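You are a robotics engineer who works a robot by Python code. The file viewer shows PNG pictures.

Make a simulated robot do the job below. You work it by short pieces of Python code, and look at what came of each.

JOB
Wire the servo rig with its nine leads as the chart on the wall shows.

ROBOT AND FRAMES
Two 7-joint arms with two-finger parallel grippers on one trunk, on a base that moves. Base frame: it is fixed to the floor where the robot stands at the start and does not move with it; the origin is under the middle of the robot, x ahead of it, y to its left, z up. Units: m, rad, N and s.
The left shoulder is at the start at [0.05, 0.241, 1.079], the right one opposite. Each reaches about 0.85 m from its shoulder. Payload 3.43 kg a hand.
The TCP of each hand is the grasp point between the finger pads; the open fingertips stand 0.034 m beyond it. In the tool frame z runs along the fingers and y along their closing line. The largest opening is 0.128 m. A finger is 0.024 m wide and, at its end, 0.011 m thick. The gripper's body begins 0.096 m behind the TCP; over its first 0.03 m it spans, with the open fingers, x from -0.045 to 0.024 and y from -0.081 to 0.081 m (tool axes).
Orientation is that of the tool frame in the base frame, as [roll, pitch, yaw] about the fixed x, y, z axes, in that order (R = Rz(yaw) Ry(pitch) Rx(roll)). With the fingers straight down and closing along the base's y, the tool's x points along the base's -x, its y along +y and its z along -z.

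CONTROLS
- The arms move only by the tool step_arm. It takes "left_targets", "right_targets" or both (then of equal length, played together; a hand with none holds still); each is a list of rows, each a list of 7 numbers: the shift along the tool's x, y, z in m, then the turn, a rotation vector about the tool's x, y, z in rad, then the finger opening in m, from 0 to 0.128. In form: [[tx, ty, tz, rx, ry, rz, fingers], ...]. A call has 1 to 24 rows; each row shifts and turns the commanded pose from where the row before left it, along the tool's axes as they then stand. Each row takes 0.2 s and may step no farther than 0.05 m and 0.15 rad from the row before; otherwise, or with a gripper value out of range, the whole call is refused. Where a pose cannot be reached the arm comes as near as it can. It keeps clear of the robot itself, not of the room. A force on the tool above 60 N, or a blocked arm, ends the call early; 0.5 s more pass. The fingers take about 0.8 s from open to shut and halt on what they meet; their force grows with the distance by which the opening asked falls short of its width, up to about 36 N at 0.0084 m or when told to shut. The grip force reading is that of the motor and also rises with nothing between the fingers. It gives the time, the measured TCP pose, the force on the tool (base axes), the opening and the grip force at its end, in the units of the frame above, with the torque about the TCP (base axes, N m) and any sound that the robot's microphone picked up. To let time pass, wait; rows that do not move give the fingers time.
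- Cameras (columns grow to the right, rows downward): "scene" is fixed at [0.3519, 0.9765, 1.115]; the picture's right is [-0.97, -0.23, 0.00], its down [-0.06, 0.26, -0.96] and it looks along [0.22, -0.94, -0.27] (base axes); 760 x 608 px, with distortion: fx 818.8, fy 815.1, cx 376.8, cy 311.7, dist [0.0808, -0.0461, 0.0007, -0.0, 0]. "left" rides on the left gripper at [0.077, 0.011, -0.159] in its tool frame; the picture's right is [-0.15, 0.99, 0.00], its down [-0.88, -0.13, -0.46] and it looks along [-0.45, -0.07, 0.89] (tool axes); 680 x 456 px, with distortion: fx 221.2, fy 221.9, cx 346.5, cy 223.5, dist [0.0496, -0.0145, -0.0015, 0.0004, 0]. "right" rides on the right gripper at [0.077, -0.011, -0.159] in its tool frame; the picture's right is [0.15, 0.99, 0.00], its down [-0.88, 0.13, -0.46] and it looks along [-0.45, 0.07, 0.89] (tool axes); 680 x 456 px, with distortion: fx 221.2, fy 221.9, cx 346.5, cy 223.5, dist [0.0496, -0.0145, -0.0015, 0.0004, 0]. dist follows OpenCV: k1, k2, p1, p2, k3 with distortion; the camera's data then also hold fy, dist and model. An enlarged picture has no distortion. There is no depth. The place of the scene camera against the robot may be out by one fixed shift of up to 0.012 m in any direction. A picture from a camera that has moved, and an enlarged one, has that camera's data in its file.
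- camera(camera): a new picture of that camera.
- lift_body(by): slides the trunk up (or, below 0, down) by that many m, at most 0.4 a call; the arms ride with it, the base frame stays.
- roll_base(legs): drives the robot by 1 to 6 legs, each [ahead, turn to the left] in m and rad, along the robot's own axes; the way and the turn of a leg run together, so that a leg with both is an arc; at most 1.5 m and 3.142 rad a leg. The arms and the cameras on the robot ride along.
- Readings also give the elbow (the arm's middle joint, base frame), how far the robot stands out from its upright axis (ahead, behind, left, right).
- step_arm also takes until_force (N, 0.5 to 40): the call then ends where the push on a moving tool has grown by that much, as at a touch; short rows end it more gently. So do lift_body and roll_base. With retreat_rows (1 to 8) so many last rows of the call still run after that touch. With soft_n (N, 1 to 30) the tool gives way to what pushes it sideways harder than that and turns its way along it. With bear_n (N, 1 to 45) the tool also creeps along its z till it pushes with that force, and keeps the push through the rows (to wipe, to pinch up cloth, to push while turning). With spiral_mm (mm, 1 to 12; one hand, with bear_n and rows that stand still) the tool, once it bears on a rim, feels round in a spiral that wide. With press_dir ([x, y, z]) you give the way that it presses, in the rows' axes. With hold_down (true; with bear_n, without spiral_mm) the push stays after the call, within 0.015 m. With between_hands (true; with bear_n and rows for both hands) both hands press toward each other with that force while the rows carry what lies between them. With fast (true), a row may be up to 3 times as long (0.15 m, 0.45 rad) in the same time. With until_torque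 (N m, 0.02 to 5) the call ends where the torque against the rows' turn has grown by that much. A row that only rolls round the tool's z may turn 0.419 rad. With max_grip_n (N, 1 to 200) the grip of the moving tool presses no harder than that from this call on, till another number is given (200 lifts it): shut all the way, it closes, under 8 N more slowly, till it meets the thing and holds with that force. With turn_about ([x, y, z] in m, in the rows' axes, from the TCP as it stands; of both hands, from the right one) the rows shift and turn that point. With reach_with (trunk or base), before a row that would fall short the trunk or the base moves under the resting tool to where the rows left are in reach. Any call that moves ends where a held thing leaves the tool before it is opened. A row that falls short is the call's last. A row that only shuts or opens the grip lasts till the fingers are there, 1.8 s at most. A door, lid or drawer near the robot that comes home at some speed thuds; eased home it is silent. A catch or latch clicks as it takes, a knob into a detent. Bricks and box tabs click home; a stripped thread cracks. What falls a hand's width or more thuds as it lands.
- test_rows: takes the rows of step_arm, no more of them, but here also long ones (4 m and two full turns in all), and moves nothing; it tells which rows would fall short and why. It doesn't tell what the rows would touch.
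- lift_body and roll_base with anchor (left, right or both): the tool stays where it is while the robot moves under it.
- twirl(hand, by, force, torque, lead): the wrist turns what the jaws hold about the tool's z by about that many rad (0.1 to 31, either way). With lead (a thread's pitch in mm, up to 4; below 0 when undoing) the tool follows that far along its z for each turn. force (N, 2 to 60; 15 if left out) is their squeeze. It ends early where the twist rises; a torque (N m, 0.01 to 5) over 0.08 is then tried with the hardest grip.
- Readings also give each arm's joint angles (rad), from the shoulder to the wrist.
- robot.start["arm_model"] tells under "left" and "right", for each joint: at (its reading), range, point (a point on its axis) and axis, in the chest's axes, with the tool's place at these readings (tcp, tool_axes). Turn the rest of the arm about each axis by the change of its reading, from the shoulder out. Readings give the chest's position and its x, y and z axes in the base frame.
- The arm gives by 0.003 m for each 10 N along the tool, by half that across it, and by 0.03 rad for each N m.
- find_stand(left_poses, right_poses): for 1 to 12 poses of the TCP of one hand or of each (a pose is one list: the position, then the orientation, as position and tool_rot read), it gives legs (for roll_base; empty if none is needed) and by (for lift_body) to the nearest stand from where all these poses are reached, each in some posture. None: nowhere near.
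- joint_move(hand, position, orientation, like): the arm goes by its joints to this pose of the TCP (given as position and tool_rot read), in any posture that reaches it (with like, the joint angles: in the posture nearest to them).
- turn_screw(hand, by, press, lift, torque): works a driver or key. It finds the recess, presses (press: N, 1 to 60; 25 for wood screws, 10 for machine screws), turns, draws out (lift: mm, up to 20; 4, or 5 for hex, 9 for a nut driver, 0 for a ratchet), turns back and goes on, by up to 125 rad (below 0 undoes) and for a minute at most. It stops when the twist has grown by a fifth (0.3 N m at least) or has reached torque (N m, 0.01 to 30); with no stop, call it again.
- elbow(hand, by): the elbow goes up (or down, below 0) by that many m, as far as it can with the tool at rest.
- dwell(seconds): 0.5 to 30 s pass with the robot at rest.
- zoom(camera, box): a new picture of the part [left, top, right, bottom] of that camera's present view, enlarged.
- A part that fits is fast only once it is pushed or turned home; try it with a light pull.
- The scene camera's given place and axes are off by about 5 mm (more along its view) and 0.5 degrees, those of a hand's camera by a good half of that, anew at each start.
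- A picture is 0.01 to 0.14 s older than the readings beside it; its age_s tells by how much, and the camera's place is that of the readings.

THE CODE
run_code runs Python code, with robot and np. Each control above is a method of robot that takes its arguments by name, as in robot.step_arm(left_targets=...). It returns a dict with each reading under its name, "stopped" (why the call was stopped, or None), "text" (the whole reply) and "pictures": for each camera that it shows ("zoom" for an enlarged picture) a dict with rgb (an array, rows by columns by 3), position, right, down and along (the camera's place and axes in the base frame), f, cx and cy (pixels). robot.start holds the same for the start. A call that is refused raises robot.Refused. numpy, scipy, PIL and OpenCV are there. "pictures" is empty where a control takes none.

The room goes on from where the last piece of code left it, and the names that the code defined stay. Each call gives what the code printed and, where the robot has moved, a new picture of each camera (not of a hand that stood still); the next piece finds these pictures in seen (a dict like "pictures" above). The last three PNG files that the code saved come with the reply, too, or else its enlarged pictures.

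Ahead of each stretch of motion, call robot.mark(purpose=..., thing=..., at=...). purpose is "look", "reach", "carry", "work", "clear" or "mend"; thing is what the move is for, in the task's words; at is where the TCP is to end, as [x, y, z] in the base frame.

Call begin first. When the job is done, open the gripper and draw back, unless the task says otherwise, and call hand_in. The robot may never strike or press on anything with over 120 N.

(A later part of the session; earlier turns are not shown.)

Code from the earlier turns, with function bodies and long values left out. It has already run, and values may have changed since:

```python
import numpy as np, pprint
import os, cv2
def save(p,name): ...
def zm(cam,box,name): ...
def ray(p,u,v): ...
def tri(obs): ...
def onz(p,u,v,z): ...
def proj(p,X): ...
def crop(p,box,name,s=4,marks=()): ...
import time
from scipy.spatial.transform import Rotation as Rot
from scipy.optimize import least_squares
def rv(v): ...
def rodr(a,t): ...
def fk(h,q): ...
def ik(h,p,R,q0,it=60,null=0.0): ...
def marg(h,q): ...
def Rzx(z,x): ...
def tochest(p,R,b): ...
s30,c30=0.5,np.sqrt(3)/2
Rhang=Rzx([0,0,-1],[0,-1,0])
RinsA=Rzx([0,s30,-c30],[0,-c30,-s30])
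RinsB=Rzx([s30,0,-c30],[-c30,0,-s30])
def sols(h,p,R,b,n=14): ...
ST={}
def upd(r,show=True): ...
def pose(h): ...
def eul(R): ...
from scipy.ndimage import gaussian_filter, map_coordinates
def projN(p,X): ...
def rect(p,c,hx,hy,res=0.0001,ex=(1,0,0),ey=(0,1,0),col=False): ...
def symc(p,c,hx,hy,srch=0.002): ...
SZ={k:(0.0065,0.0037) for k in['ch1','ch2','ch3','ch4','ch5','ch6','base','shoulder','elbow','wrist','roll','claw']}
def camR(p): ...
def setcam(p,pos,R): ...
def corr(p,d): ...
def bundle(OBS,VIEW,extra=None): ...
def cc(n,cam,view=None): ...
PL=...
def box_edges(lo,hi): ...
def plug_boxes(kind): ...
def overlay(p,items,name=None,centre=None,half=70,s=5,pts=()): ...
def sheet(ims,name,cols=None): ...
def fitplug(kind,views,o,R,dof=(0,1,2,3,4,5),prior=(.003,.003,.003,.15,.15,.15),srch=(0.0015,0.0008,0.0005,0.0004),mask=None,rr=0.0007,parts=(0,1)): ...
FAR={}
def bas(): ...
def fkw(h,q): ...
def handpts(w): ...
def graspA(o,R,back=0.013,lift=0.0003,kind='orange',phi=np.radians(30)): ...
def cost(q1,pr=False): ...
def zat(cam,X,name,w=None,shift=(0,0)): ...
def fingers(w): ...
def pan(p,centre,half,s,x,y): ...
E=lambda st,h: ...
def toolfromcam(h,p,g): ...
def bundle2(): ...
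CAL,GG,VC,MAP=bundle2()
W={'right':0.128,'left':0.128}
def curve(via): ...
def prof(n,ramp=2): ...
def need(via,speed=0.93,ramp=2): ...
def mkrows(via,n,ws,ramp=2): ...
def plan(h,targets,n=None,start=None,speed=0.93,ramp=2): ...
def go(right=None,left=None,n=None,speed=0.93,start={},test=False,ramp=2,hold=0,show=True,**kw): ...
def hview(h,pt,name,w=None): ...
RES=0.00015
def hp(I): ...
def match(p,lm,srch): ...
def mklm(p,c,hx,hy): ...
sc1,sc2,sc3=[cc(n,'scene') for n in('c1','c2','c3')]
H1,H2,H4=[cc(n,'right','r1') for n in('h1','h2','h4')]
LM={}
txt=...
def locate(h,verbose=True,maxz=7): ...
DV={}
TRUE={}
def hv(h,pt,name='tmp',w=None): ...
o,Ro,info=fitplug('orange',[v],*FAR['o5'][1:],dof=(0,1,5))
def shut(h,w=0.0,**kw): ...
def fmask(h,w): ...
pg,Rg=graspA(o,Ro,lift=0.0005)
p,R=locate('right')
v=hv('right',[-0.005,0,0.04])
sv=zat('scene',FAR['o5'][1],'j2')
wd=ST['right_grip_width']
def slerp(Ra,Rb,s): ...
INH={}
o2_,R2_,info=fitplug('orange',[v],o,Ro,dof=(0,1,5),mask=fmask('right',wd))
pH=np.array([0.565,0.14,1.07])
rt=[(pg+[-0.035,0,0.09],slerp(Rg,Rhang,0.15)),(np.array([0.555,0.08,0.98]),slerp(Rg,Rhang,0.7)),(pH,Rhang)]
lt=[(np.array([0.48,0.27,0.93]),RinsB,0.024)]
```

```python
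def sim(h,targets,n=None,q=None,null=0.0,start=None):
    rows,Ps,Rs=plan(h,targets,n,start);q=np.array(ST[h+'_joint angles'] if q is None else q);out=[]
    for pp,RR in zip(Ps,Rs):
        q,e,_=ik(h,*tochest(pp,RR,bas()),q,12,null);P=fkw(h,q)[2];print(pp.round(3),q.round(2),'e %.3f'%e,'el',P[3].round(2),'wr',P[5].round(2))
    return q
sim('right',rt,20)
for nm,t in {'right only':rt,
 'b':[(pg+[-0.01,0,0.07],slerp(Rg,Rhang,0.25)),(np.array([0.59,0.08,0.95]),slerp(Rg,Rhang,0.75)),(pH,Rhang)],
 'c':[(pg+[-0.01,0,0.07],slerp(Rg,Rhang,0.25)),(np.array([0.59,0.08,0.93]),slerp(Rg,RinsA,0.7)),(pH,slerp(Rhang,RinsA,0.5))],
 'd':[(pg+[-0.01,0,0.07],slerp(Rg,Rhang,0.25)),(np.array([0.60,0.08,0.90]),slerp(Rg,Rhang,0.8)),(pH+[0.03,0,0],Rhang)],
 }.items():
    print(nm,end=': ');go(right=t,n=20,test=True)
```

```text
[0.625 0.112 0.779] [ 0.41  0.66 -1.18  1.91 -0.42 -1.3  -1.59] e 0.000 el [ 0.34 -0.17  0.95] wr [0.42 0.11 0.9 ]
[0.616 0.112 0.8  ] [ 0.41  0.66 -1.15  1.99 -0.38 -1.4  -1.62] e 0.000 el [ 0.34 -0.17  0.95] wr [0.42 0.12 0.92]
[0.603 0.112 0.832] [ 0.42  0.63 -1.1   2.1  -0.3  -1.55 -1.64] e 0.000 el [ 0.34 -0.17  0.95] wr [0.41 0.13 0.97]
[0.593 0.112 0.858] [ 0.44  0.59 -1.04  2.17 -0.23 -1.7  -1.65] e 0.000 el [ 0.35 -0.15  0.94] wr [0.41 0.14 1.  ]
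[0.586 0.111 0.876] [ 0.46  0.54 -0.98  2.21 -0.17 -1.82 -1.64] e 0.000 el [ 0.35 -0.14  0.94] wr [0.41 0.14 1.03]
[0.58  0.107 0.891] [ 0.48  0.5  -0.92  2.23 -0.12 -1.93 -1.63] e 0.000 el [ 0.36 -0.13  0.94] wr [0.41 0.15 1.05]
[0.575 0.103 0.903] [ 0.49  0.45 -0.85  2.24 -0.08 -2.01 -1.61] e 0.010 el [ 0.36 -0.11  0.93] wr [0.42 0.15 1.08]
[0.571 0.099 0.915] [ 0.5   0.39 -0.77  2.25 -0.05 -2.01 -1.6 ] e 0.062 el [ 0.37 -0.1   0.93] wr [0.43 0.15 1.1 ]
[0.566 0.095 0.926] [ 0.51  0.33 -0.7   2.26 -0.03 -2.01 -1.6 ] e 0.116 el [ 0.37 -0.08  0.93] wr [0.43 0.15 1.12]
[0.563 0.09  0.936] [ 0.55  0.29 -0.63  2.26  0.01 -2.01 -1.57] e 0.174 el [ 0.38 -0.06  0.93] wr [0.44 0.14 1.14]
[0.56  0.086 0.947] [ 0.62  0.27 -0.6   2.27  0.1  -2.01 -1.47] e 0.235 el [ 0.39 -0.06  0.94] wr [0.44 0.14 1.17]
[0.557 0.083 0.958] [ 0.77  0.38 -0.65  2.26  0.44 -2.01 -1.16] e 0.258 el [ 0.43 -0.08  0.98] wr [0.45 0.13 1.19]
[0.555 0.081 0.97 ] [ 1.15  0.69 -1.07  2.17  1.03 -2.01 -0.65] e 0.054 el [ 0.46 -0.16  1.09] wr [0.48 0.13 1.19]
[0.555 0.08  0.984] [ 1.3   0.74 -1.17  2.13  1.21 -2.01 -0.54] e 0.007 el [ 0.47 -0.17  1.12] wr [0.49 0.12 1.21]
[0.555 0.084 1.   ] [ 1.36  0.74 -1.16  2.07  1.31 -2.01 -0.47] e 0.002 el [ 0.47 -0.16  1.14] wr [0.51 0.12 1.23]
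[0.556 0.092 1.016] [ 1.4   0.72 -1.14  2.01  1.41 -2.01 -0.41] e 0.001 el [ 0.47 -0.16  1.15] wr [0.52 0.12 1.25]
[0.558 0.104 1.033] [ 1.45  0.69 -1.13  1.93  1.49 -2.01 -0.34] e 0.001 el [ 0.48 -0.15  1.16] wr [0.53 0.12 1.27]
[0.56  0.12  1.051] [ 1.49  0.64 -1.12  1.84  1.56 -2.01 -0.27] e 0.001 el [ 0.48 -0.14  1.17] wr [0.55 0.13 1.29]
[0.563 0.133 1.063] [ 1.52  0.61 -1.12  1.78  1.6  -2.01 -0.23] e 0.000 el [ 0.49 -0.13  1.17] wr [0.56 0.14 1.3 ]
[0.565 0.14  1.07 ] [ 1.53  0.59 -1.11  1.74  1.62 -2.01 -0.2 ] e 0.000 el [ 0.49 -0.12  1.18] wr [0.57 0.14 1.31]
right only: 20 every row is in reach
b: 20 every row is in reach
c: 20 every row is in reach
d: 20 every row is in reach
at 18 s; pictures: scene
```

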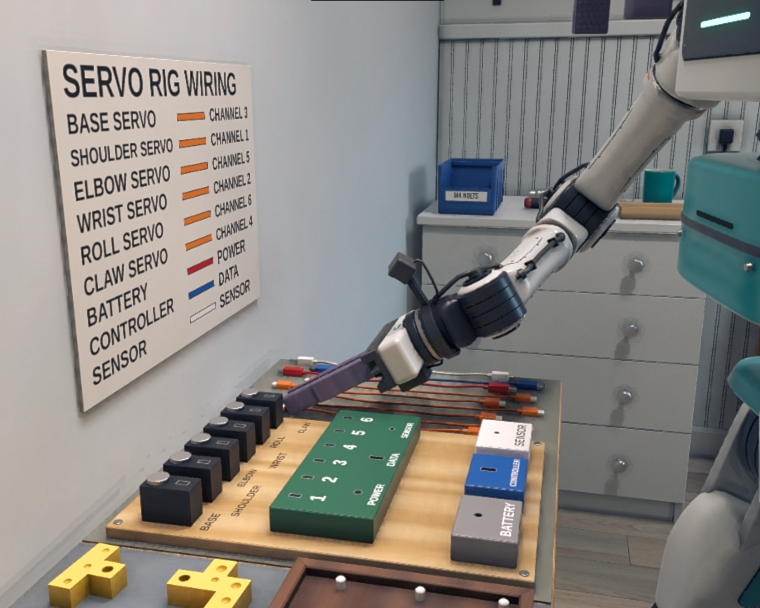

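```python
RH=slerp(Rhang,RinsA,0.3)
rt=[(pg+[-0.025,0,0.08],slerp(Rg,RinsA,0.17)),(np.array([0.57,0.075,0.96]),slerp(Rg,RinsA,0.62)),(pH,RH)]
lt=[(np.array([0.49,0.29,0.93]),RinsB,0.024)]
print(need([pose('right')]+rt));sim('right',rt,20,null=0.1);sim('left',lt,10,null=0.1)
go(right=rt,left=lt,n=20,test=True);
```

```text
17
[0.626 0.112 0.779] [ 0.41  0.66 -1.17  1.91 -0.4  -1.3  -1.59] e 0.000 el [ 0.34 -0.17  0.95] wr [0.42 0.11 0.9 ]
[0.62  0.112 0.798] [ 0.41  0.66 -1.13  1.99 -0.32 -1.38 -1.61] e 0.000 el [ 0.34 -0.17  0.95] wr [0.42 0.12 0.93]
[0.612 0.112 0.822] [ 0.43  0.65 -1.06  2.07 -0.21 -1.48 -1.62] e 0.000 el [ 0.34 -0.17  0.95] wr [0.42 0.12 0.97]
[0.605 0.112 0.843] [ 0.44  0.63 -0.99  2.14 -0.11 -1.58 -1.62] e 0.000 el [ 0.35 -0.16  0.95] wr [0.43 0.12 1.  ]
[0.599 0.111 0.86 ] [ 0.46  0.61 -0.92  2.18 -0.01 -1.67 -1.6 ] e 0.000 el [ 0.35 -0.16  0.95] wr [0.43 0.12 1.03]
[0.594 0.107 0.874] [ 0.47  0.6  -0.84  2.21  0.1  -1.75 -1.57] e 0.000 el [ 0.36 -0.16  0.95] wr [0.44 0.12 1.05]
[0.59  0.102 0.886] [ 0.48  0.59 -0.76  2.24  0.21 -1.81 -1.54] e 0.000 el [ 0.36 -0.15  0.95] wr [0.45 0.11 1.07]
[0.585 0.097 0.898] [ 0.5   0.59 -0.69  2.25  0.33 -1.86 -1.49] e 0.000 el [ 0.37 -0.15  0.96] wr [0.46 0.1  1.1 ]
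[0.581 0.091 0.909] [ 0.52  0.6  -0.62  2.25  0.45 -1.91 -1.43] e 0.000 el [ 0.37 -0.15  0.96] wr [0.47 0.09 1.11]
[0.578 0.085 0.92 ] [ 0.55  0.61 -0.56  2.25  0.57 -1.95 -1.36] e 0.000 el [ 0.38 -0.16  0.97] wr [0.47 0.07 1.13]
[0.575 0.08  0.932] [ 0.59  0.63 -0.52  2.24  0.7  -1.97 -1.27] e 0.000 el [ 0.38 -0.16  0.98] wr [0.48 0.06 1.15]
[0.572 0.077 0.945] [ 0.64  0.67 -0.49  2.22  0.84 -1.98 -1.16] e 0.000 el [ 0.39 -0.17  0.99] wr [0.49 0.05 1.17]
[0.57  0.075 0.961] [ 0.71  0.71 -0.5   2.19  0.97 -1.98 -1.03] e 0.000 el [ 0.4  -0.18  1.01] wr [0.5  0.04 1.19]
[0.569 0.078 0.979] [ 0.81  0.74 -0.55  2.15  1.1  -1.98 -0.89] e 0.000 el [ 0.42 -0.18  1.03] wr [0.51 0.04 1.2 ]
[0.567 0.084 0.996] [ 0.93  0.75 -0.62  2.1   1.22 -1.98 -0.75] e 0.000 el [ 0.43 -0.18  1.05] wr [0.52 0.05 1.22]
[0.566 0.095 1.014] [ 1.05  0.75 -0.7   2.04  1.33 -1.97 -0.61] e 0.000 el [ 0.44 -0.18  1.08] wr [0.53 0.06 1.24]
[0.566 0.108 1.032] [ 1.18  0.73 -0.78  1.97  1.43 -1.97 -0.48] e 0.000 el [ 0.46 -0.17  1.1 ] wr [0.54 0.07 1.26]
[0.565 0.123 1.051] [ 1.3   0.7  -0.87  1.89  1.52 -1.96 -0.35] e 0.000 el [ 0.47 -0.16  1.13] wr [0.55 0.08 1.28]
[0.565 0.134 1.064] [ 1.39  0.68 -0.95  1.83  1.58 -1.94 -0.27] e 0.000 el [ 0.48 -0.15  1.15] wr [0.56 0.1  1.3 ]
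[0.565 0.14  1.07 ] [ 1.45  0.67 -1.01  1.8   1.63 -1.91 -0.24] e 0.000 el [ 0.48 -0.15  1.16] wr [0.57 0.1  1.3 ]
[0.335 0.392 1.174] [ 2.05  0.67 -1.2   2.12 -0.89  1.89 -1.52] e 0.000 el [0.28 0.67 1.3 ] wr [0.33 0.39 1.41]
[0.349 0.383 1.153] [ 2.05  0.66 -1.26  2.16 -0.97  1.81 -1.54] e 0.000 el [0.28 0.67 1.3 ] wr [0.33 0.38 1.39]
[0.369 0.37  1.121] [ 2.02  0.63 -1.34  2.21 -1.11  1.72 -1.54] e 0.000 el [0.29 0.66 1.3 ] wr [0.34 0.37 1.36]
[0.389 0.357 1.089] [ 1.99  0.59 -1.43  2.25 -1.26  1.63 -1.53] e 0.000 el [0.3  0.65 1.29] wr [0.34 0.35 1.32]
[0.409 0.343 1.058] [ 1.95  0.54 -1.52  2.27 -1.42  1.55 -1.5 ] e 0.000 el [0.32 0.64 1.28] wr [0.35 0.34 1.29]
[0.429 0.33  1.026] [ 1.9   0.48 -1.61  2.27 -1.6   1.49 -1.47] e 0.000 el [0.33 0.63 1.27] wr [0.35 0.33 1.25]
[0.45  0.317 0.994] [ 1.85  0.42 -1.7   2.26 -1.77  1.43 -1.43] e 0.000 el [0.35 0.61 1.26] wr [0.36 0.31 1.21]
[0.47  0.303 0.962] [ 1.8   0.35 -1.79  2.22 -1.95  1.39 -1.39] e 0.000 el [0.36 0.59 1.24] wr [0.37 0.3  1.17]
[0.483 0.294 0.941] [ 1.76  0.31 -1.85  2.18 -2.06  1.36 -1.37] e 0.000 el [0.37 0.58 1.23] wr [0.37 0.29 1.15]
[0.49 0.29 0.93] [ 1.73  0.28 -1.87  2.16 -2.12  1.35 -1.35] e 0.000 el [0.37 0.58 1.22] wr [0.37 0.29 1.13]
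20 every row is in reach
at 18 s; pictures: scene
```

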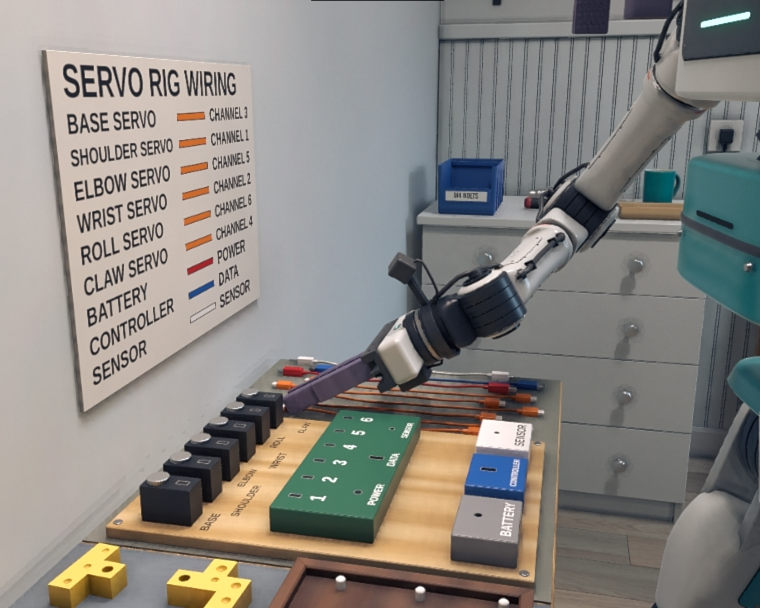

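```python
robot.mark(purpose='carry',thing='first orange lead',at=[float(a) for a in pH])
r=go(right=rt,left=lt,n=20);print(ST['right_elbow'],ST['chest position'])
zm('scene',[200,40,480,400],'k1');
```

```text
t 22.6 stopped None
  right [0.5649, 0.1392, 1.0681] [-3.14, 0.16, -1.57] F [1.0, -0.5, 0.1] w 0.0118 36.6 q [ 1.34  0.61 -0.86  1.8   1.55 -2.02 -0.24]
  left [0.4914, 0.2909, 0.9281] [-3.141, 0.525, -3.138] F [0.1, -0.2, 0.6] w 0.0292 0.0 q [ 1.68  0.3  -1.83  2.16 -2.14  1.4  -1.38]
[0.4837, -0.1314, 1.1312] [0.0942, 0.2002, 1.1799]
at 23 s; pictures: scene, right, left, k1.png
```

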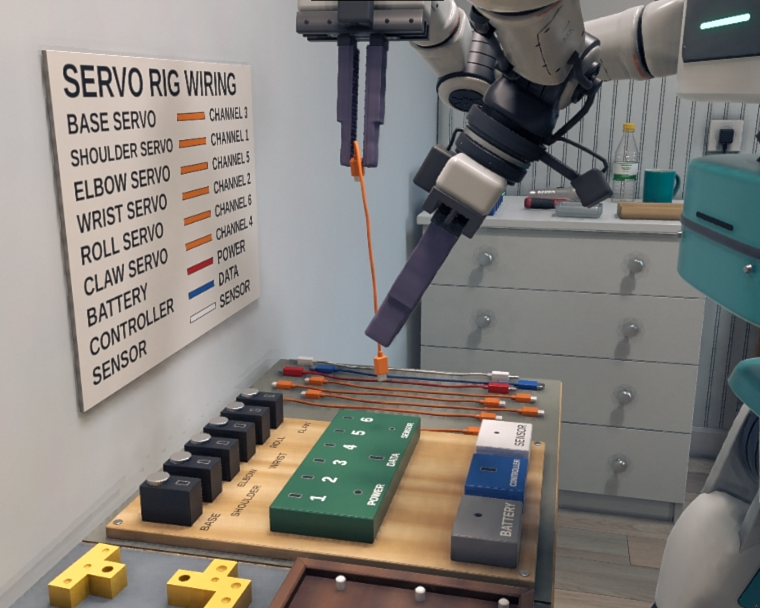

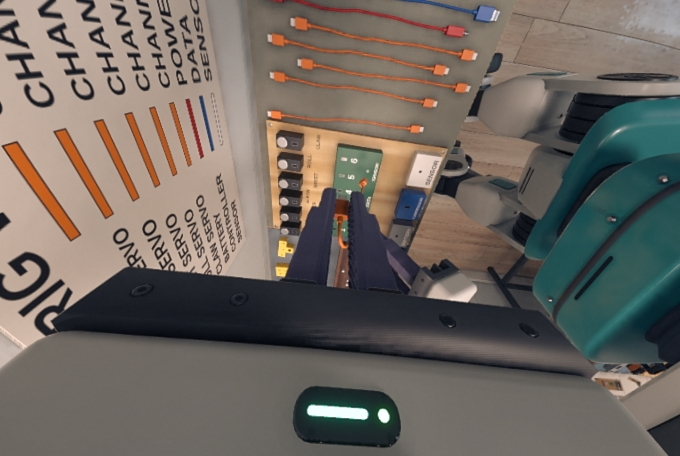

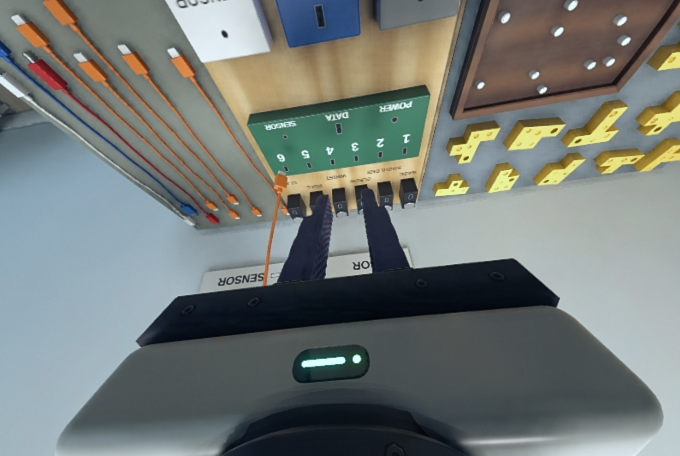

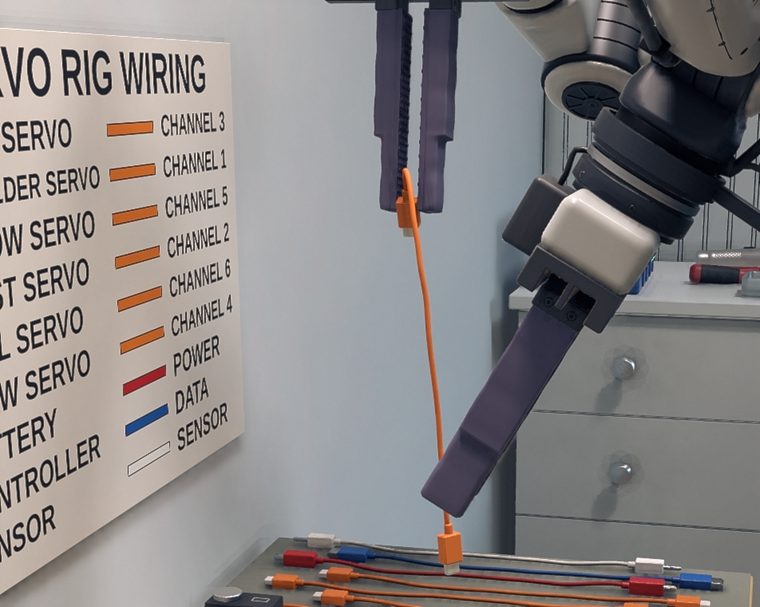

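```python
pl,Rl=locate('left');pr,Rr=locate('right')
fs=corr(robot.camera(camera='scene')['pictures']['scene'],CAL['scene']);fl=corr(corr(robot.camera(camera='left')['pictures']['left'],CAL['left']),DV['left'])
X,e=tri([(fs,381,364),(fl,280,181)]);print(X,e)
def views(X,cams=('scene','left')):
    return [zat(c,X,'v_'+c) if c=='scene' else corr(zat(c,X,'v_'+c),DV[c]) for c in cams]
def Rplug(d,wide):
    d=np.array(d,float);d/=np.linalg.norm(d);w=np.array(wide,float);w-=d*(w@d);w/=np.linalg.norm(w);return np.c_[d,w,np.cross(d,w)]
ims=[]
for i in range(2):
    vs=views(X,('scene','left','right'))
    ims+=[overlay(v,[('orange',X+[0,0,-0.009],Rplug([0,0,-1],[1,0,0]))],centre=X,half=hh,s=250/hh) for v,hh in zip(vs,(130,110,80))]
    if i==0: time.sleep(0.35)
sheet(ims,'s1',3)
```

```text
locate left 30 marks, rms 0.10 px bad [] tool [0.4897 0.29   0.9299] - reading (mm) [-1.7 -0.9  1.8] sd [0.17 0.18 0.07 0.51 0.43 0.39]
locate right 25 marks, rms 0.10 px bad [] tool [0.5639 0.1399 1.0692] - reading (mm) [-1.   0.7  1.1] sd [0.35 0.36 0.16 0.72 0.68 0.36]
[0.5236 0.2132 0.843 ] [1.4, 1.4]
at 26 s; pictures: s1.png
```

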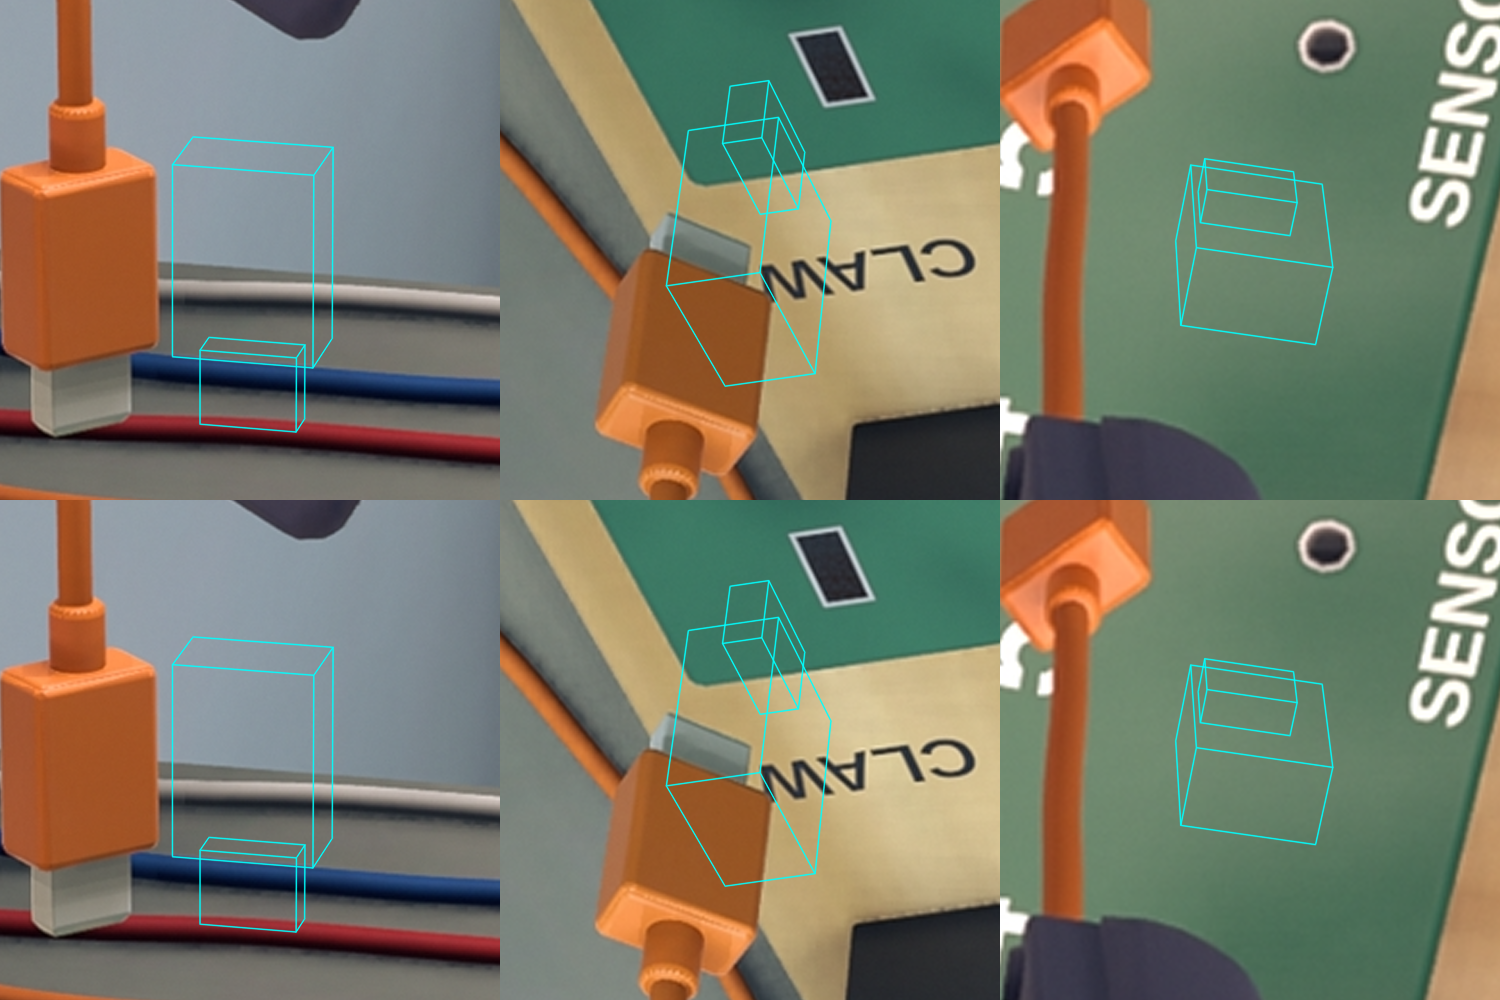

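```python
r=robot.camera(camera='scene');print(r['text'],list(r))
ims=[]
bx=[310,300,437,401]
robot.dwell(seconds=0.5)
for i in range(8):
    r=robot.zoom(camera='scene',box=bx);ims.append(cv2.resize(r['pictures']['zoom']['rgb'],None,fx=.5,fy=.5,interpolation=cv2.INTER_AREA));print(r.get('t'),time.time()%100)
sheet(ims,'s1',4)
```

```text
taken ['stopped', 'text', 'taken', 'pictures']
None 40.32693266868591
None 41.112221479415894
None 41.74529480934143
None 42.47572636604309
None 43.02843475341797
None 43.511247634887695
None 43.978787899017334
None 44.642099142074585
at 26 s; pictures: scene, left, s1.png
```

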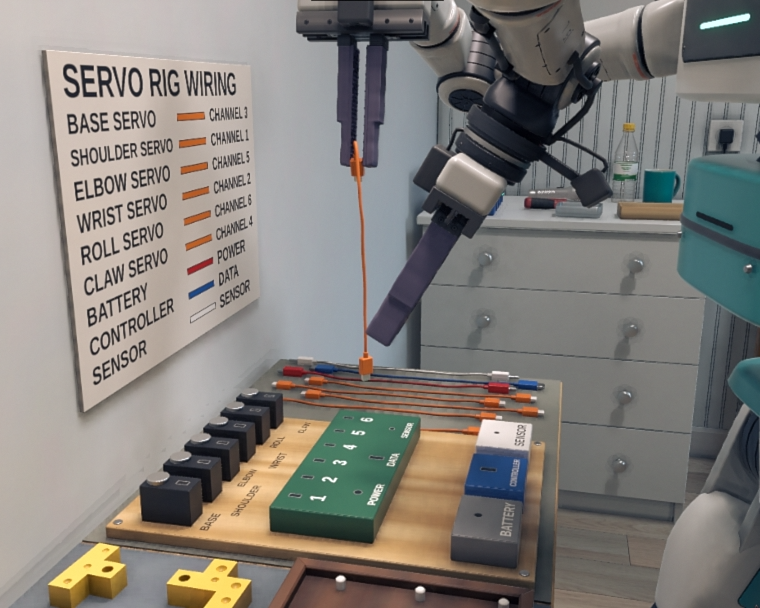

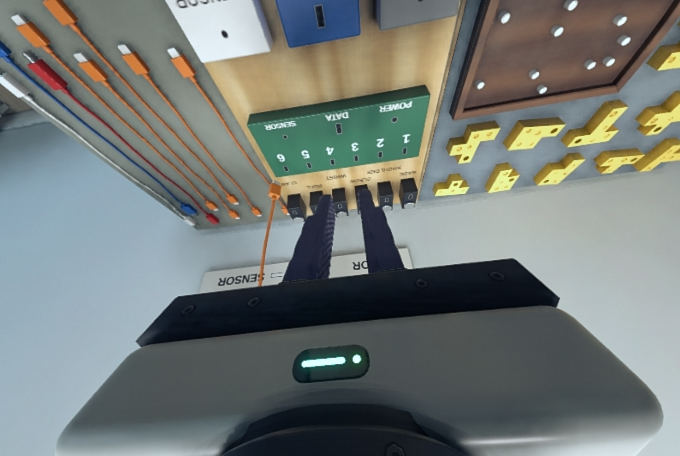

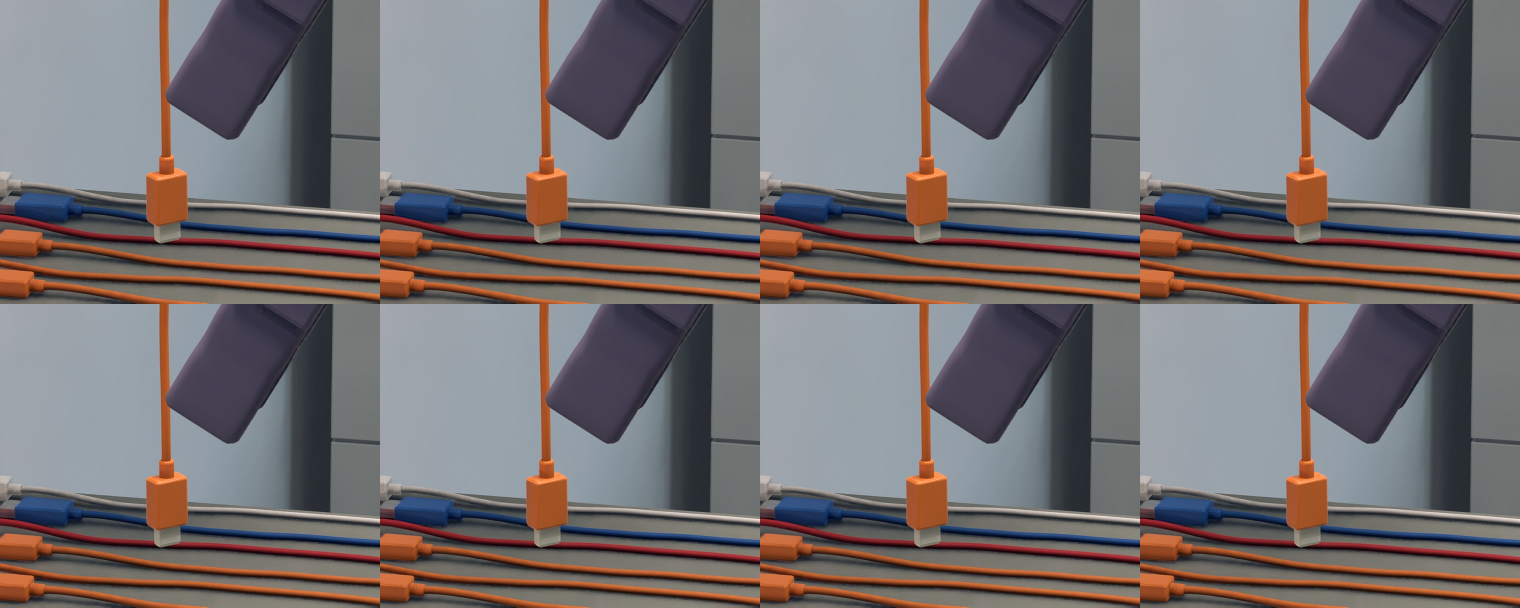

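```python
def full(c): 
    p=corr(robot.camera(camera=c)['pictures'][c],CAL[c]);return p if c=='scene' else corr(p,DV[c])
def fithang(kind,X,cams=('scene','left'),yaws=np.radians([0,30,60,90,120,150]),d=(0,0,-1),mask=None):
    vs=views(X,cams);best=None;L=PL[kind]['L'];d=np.array(d,float)/np.linalg.norm(d)
    for yw in yaws:
        o,R,info=fitplug(kind,vs,X+d*L/2,Rplug(d,[np.cos(yw),np.sin(yw),0]),prior=(.003,.003,.003,.5,.2,.2),srch=(.002,.0012,.0007,.0004),mask=mask)
        n=int(info.split()[1]);sc=n*float(info.split()[-1])
        if best is None or sc>best[0]: best=(sc,o,R,info)
    sc,o,R,info=best
    o,R,info=fitplug(kind,vs,o,R,srch=(.0006,.0004,.0003),mask=mask)
    print('plug',o,'dir',R[:,0].round(3),'wide',R[:,1].round(3),'yaw deg %.1f'%np.degrees(np.arctan2(R[1,1],R[0,1])),info)
    sheet([overlay(v,[(kind,o,R)],centre=o-R[:,0]*0.006,half=int(0.02*v['f']/((o-v['position'])@v['along'])),s=250/int(0.02*v['f']/((o-v['position'])@v['along']))) for v in vs],'s1')
    return o,R
upd(robot.dwell(seconds=0.5),False) if False else None
pl,Rl=locate('left');pr,Rr=locate('right')
X,e=tri([(full('scene'),365.7,364.5),(full('left'),274.5,191)]);print(X,e)
oB,RB=fithang('orange',X,('scene','left','right'))
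```

```text
locate left 30 marks, rms 0.09 px bad [] tool [0.4897 0.29   0.9299] - reading (mm) [-1.7 -0.9  1.8] sd [0.17 0.18 0.07 0.51 0.43 0.39]
locate right 25 marks, rms 0.10 px bad [] tool [0.5639 0.1399 1.0692] - reading (mm) [-1.   0.7  1.1] sd [0.35 0.36 0.16 0.72 0.68 0.36]
[0.5443 0.1973 0.8363] [0.3, 0.3]
plug [0.5442 0.1975 0.8265] dir [-0.008  0.005 -1.   ] wide [ 0.648  0.762 -0.002] yaw deg 49.6 n 312 med 0.08 mm inl 0.96
at 26 s; pictures: s1.png
```

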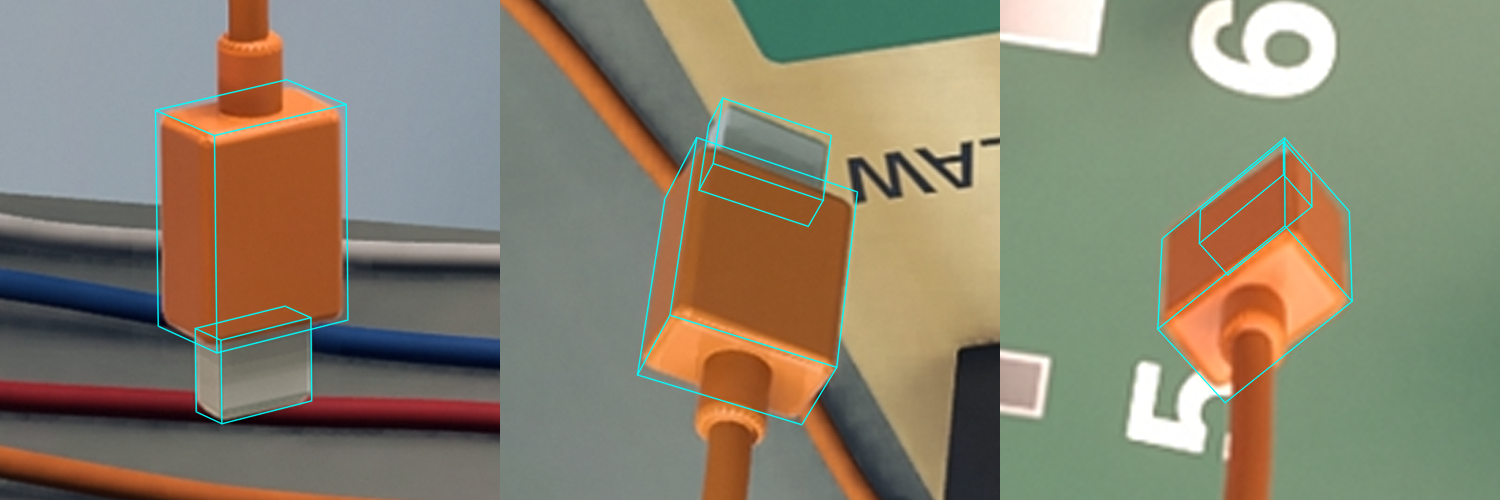

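```python
def graspB(o,R,lean,u2=0.007,h2=0.003,phi=np.radians(30)):
    d=R[:,0];u=np.array(lean,float);u-=d*(u@d);u/=np.linalg.norm(u)
    zt=np.cos(phi)*d-np.sin(phi)*u;xt=np.sin(phi)*d+np.cos(phi)*u;Rt=Rzx(zt,xt)
    return o+u*u2-d*h2-Rt@[0.012,0,0.034],Rt,u
lean=RB[:,2]*np.sign(RB[1,2]);pb,Rb_,u=graspB(oB,RB,lean);print(pb,u)
lt=[(pb+u*0.045+[0,0,0.012],Rb_,0.026),(pb,Rb_,0.026)]
RinsW=Rzx([0,-s30,-c30],[0,c30,-s30])
sim('left',lt,start=TRUE['left']);go(left=lt,start=TRUE,test=True)
go(left=lt+[(MAP['ch3']+[0,0.014,0.05],RinsW)],start=TRUE,test=True);
```

```text
[0.5342 0.2061 0.8651] [-0.7619  0.6476  0.0094]
[0.49  0.288 0.927] [ 1.68  0.31 -1.84  2.17 -2.16  1.37 -1.42] e 0.000 el [0.37 0.58 1.21] wr [0.37 0.29 1.13]
[0.49  0.285 0.923] [ 1.67  0.33 -1.85  2.17 -2.17  1.31 -1.5 ] e 0.000 el [0.37 0.59 1.21] wr [0.37 0.3  1.13]
[0.49  0.279 0.915] [ 1.67  0.36 -1.87  2.17 -2.19  1.23 -1.62] e 0.000 el [0.36 0.6  1.2 ] wr [0.38 0.31 1.12]
[0.491 0.273 0.908] [ 1.66  0.38 -1.9   2.15 -2.2   1.14 -1.75] e 0.000 el [0.36 0.6  1.2 ] wr [0.38 0.31 1.11]
[0.492 0.265 0.9  ] [ 1.66  0.38 -1.92  2.13 -2.19  1.05 -1.88] e 0.000 el [0.36 0.6  1.2 ] wr [0.39 0.32 1.11]
[0.494 0.254 0.891] [ 1.65  0.38 -1.94  2.09 -2.17  0.95 -2.02] e 0.000 el [0.36 0.6  1.2 ] wr [0.4  0.32 1.1 ]
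[0.503 0.23  0.875] [ 1.62  0.31 -1.96  1.99 -2.15  0.89 -2.12] e 0.000 el [0.37 0.58 1.19] wr [0.41 0.31 1.08]
[0.523 0.214 0.868] [ 1.6   0.24 -1.95  1.88 -2.11  0.86 -2.16] e 0.000 el [0.38 0.56 1.18] wr [0.43 0.29 1.07]
[0.534 0.206 0.865] [ 1.59  0.21 -1.95  1.83 -2.09  0.85 -2.19] e 0.000 el [0.38 0.55 1.18] wr [0.45 0.28 1.07]
9 every row is in reach
15 left hand would fall short: row 11, 12, 13, 14, 15 (row 11: joint 7 at its end (1 is at the shoulder); short by 0.015 m and 0.105 rad; another posture of the arm reaches the last pose; with reach_with the robot looks for a place from which the rows are in reach)
at 26 s; pictures: scene
```

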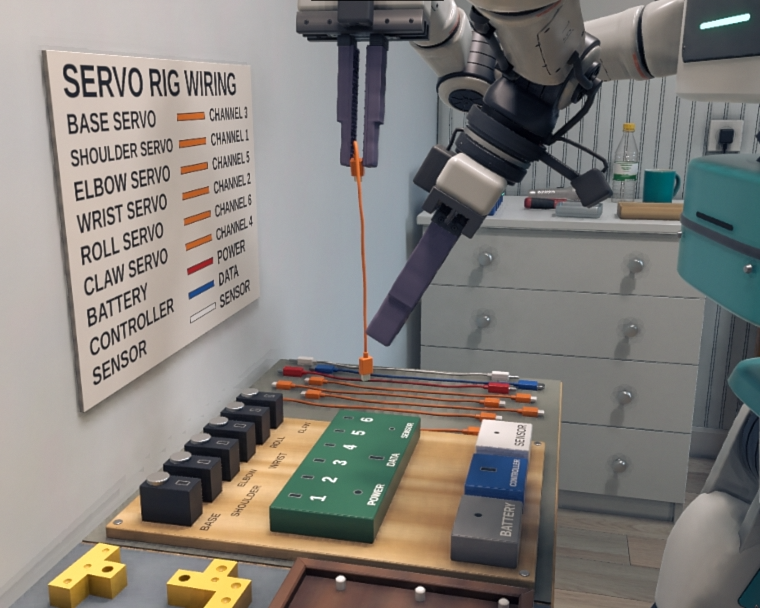

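```python
lean=-RB[:,1]*np.sign(RB[0,1]);pb,Rb_,u=graspB(oB,RB,lean,u2=0.008);print(pb,u)
lt=[(pb+u*0.04+[0,0,0.01],Rb_,0.024),(pb,Rb_,0.024)]
sim('left',lt,start=TRUE['left']);go(left=lt,start=TRUE,test=True)
for k in ['ch3','ch1','ch6']:
    pc,Rc=tochest(MAP[k]+[0,0.014,0.04],RinsW,bas())
    for q0_ in ([1.2,0.6,-1.4,1.9,-1.9,0.8,-2.8],[1.7,0.5,-2.1,1.9,-1.5,0.7,-2.8],[0.8,0.4,-1.0,1.9,-2.2,1.0,-2.6]):
        q,e,Ps=ik('left',pc,Rc,np.array(q0_),40);print(k,q.round(2),round(e,4),fkw('left',q)[2][3].round(2))
Rz=lambda a:rodr([0,0,1],np.radians(a))
pr,Rr=TRUE['right'];c=np.array([oB[0],oB[1],pr[2]])
go(right=[(c+Rz(-45)@(pr-c)+[0.015,0.03,0.02],Rz(-45)@Rr)],left=[(np.array([0.50,0.23,0.895]),RinsB)],test=True,start=TRUE);
```

```text
[0.5351 0.1862 0.865 ] [-0.6476 -0.762   0.002 ]
[0.49  0.282 0.928] [ 1.67  0.26 -1.82  2.13 -2.14  1.43 -1.33] e 0.000 el [0.38 0.57 1.21] wr [0.37 0.28 1.13]
[0.49  0.267 0.924] [ 1.65  0.17 -1.81  2.07 -2.12  1.49 -1.24] e 0.000 el [0.39 0.54 1.2 ] wr [0.37 0.25 1.13]
[0.49  0.244 0.917] [ 1.62  0.05 -1.8   1.97 -2.1   1.56 -1.12] e 0.000 el [0.4  0.51 1.19] wr [0.38 0.21 1.12]
[0.491 0.224 0.911] [ 1.59 -0.06 -1.79  1.85 -2.07  1.63 -1.02] e 0.000 el [0.4  0.47 1.18] wr [0.38 0.18 1.12]
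[0.493 0.204 0.904] [ 1.55 -0.17 -1.78  1.72 -2.04  1.68 -0.94] e 0.000 el [0.4  0.44 1.17] wr [0.39 0.15 1.11]
[0.495 0.186 0.897] [ 1.52 -0.26 -1.78  1.58 -2.02  1.72 -0.87] e 0.000 el [0.4  0.41 1.16] wr [0.4  0.12 1.1 ]
[0.499 0.169 0.889] [ 1.48 -0.35 -1.78  1.42 -2.    1.75 -0.82] e 0.000 el [0.4  0.38 1.15] wr [0.41 0.09 1.09]
[0.51  0.156 0.874] [ 1.42 -0.4  -1.78  1.23 -2.02  1.76 -0.8 ] e 0.030 el [0.39 0.37 1.13] wr [0.45 0.08 1.08]
[0.528 0.175 0.867] [ 1.42 -0.39 -1.79  1.22 -2.03  1.73 -0.84] e 0.000 el [0.39 0.37 1.13] wr [0.45 0.08 1.07]
[0.535 0.186 0.865] [ 1.42 -0.36 -1.8   1.24 -2.04  1.71 -0.86] e 0.000 el [0.39 0.38 1.13] wr [0.46 0.1  1.07]
10 left hand would fall short: row 7, 8 (row 7: the arm would meet the robot's body; short by 0.01 m and 0.07 rad; no clear posture reaches the last pose from here; it does with the tool turned by [-0.157, -0.175, -0.122] rad about the base axes; with reach_with the robot looks for a place from which the rows are in reach)
ch3 [ 1.09  0.45 -1.35  1.38 -1.56  1.18 -3.  ] 0.3362 [0.32 0.61 1.05]
ch3 [ 1.12  0.45 -1.39  1.38 -1.53  1.15 -3.  ] 0.3364 [0.32 0.62 1.06]
ch3 [ 1.07  0.44 -1.31  1.38 -1.59  1.2  -3.  ] 0.3363 [0.32 0.61 1.05]
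ch1 [ 1.03  0.56 -1.22  1.36 -1.55  1.27 -3.  ] 0.3818 [0.29 0.64 1.05]
ch1 [ 1.07  0.57 -1.28  1.36 -1.51  1.24 -3.  ] 0.3822 [0.3  0.64 1.05]
ch1 [ 1.    0.55 -1.17  1.36 -1.58  1.3  -3.  ] 0.3818 [0.29 0.64 1.04]
ch6 [ 1.18  0.22 -1.51  1.31 -1.57  1.06 -3.  ] 0.281 [0.36 0.55 1.06]
ch6 [ 1.19  0.22 -1.52  1.31 -1.55  1.05 -3.  ] 0.2811 [0.36 0.55 1.07]
ch6 [ 1.17  0.22 -1.49  1.31 -1.59  1.07 -3.  ] 0.2811 [0.36 0.55 1.06]
8 every row is in reach
at 26 s; pictures: scene
```

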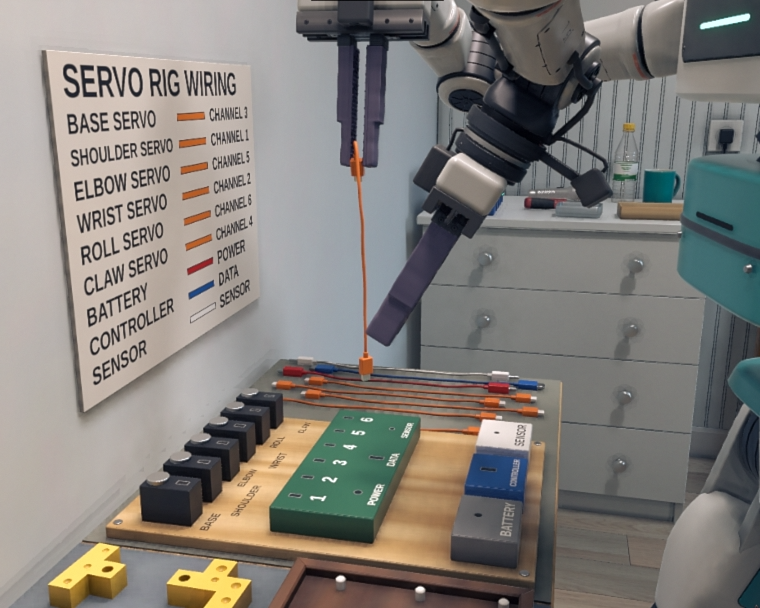

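```python
pt=c+Rz(-47)@(pr-c)+[0.02,0.075,0.005];Rt=Rz(-47)@Rr;print(pt)
lt=[(np.array([0.505,0.275,0.885]),RinsB,0.024)]
r=go(right=[(pt,Rt)],left=lt,test=True,start=TRUE,n=10)
pb,Rb_,u=graspB(np.array([0.564,0.272,0.8315]),Rplug([0,0,-1],[1,0,0]),[-1,0,0],u2=0.008);print(pb)
r2=go(right=[(pt,Rt)],left=[(pb,Rb_)],test=True,start=TRUE,n=10)
if 'every row' in r['text'] and 'every row' in r2['text']:
    robot.mark(purpose='carry',thing='first orange lead',at=[float(a) for a in pt])
    go(right=[(pt,Rt)],left=lt,start=TRUE,n=10);time.sleep(3.7)
    pl,Rl=locate('left');pr,Rr=locate('right')
    vs=views(np.array([0.564,0.272,0.84]),('scene','left','right'))
    sheet([overlay(v,[('orange',np.array([0.564,0.272,0.8315]),Rplug([0,0,-1],[1,0,0]))],half=220,s=1.1) for v in vs],'s1')
```

```text
[0.5356 0.2188 1.0742]
10 every row is in reach
[0.5494 0.272  0.8699]
10 every row is in reach
t 28.7 stopped None
  right [0.5361, 0.2201, 1.0738] [-3.136, 0.156, -2.391] F [-0.4, -0.2, -0.9] w 0.0118 36.2 q [ 1.66  0.48 -1.26  1.83  1.62 -1.78  0.82]
  left [0.5056, 0.2741, 0.8836] [3.139, 0.524, 3.138] F [-1.1, 0.9, 0.0] w 0.024 0.1 q [ 1.59  0.23 -1.9   2.05 -2.25  1.34 -1.38]
locate left 28 marks, rms 0.11 px bad [] tool [0.5047 0.2747 0.8845] - reading (mm) [-0.9  0.6  0.9] sd [0.15 0.14 0.06 0.47 0.44 0.35]
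locate right 23 marks, rms 0.10 px bad [] tool [0.5357 0.2193 1.0748] - reading (mm) [-0.4 -0.8  1. ] sd [0.37 0.36 0.17 0.79 0.72 0.5 ]
at 31 s; pictures: scene, right, left, s1.png
```

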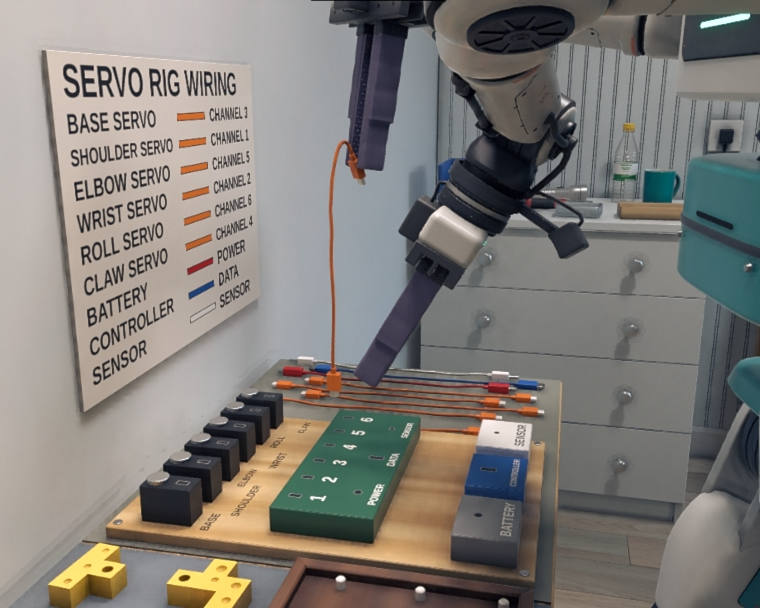

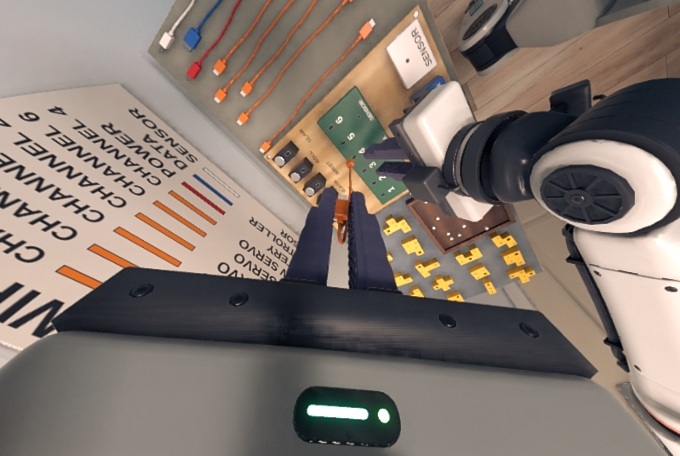

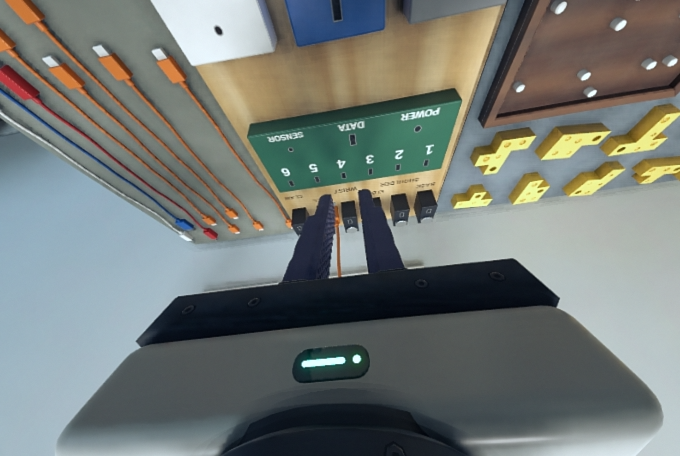

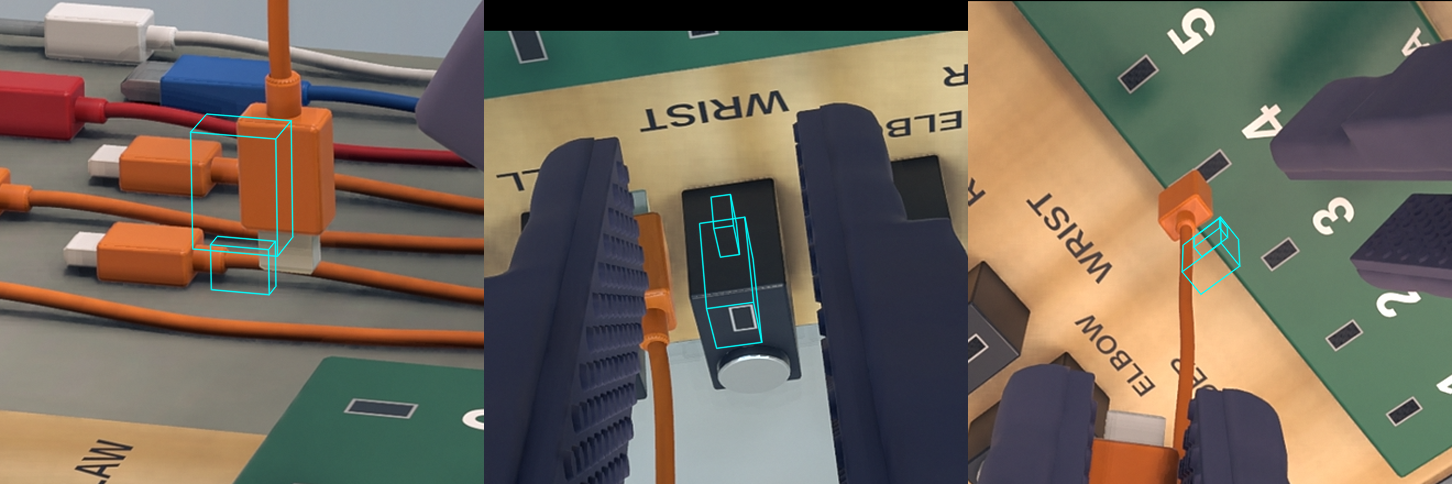

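```python
def both(*ms): return lambda cam,X: np.all([m(cam,X) for m in ms],axis=0)
X,e=tri([(full('scene'),334,380),(full('right'),350.5,163.5)]);print(X,e)
oB,RB=fithang('orange',X,('scene','left','right'),yaws=np.radians([-20,0,20]),mask=both(fmask('left',0.024),fmask('right',0.012)))
lean=-RB[:,1]*np.sign(RB[0,1]);pb,Rb_,u=graspB(oB,RB,lean,u2=0.008);print(pb,u)
lt=[(pb+u*0.022+[0,0,0.005],Rb_,0.022),(pb,Rb_,0.020)]
go(left=lt,start=TRUE,test=True);
```

```text
[0.5609 0.2584 0.8397] [0.2, 0.2]
plug [0.5614 0.2572 0.8293] dir [-0.009 -0.034 -0.999] wide [ 1.    -0.027 -0.008] yaw deg -1.6 n 249 med 0.08 mm inl 0.92
[0.5471 0.2589 0.8678] [-0.9996  0.0272  0.0077]
2 every row is in reach
at 31 s; pictures: scene, s1.png
```

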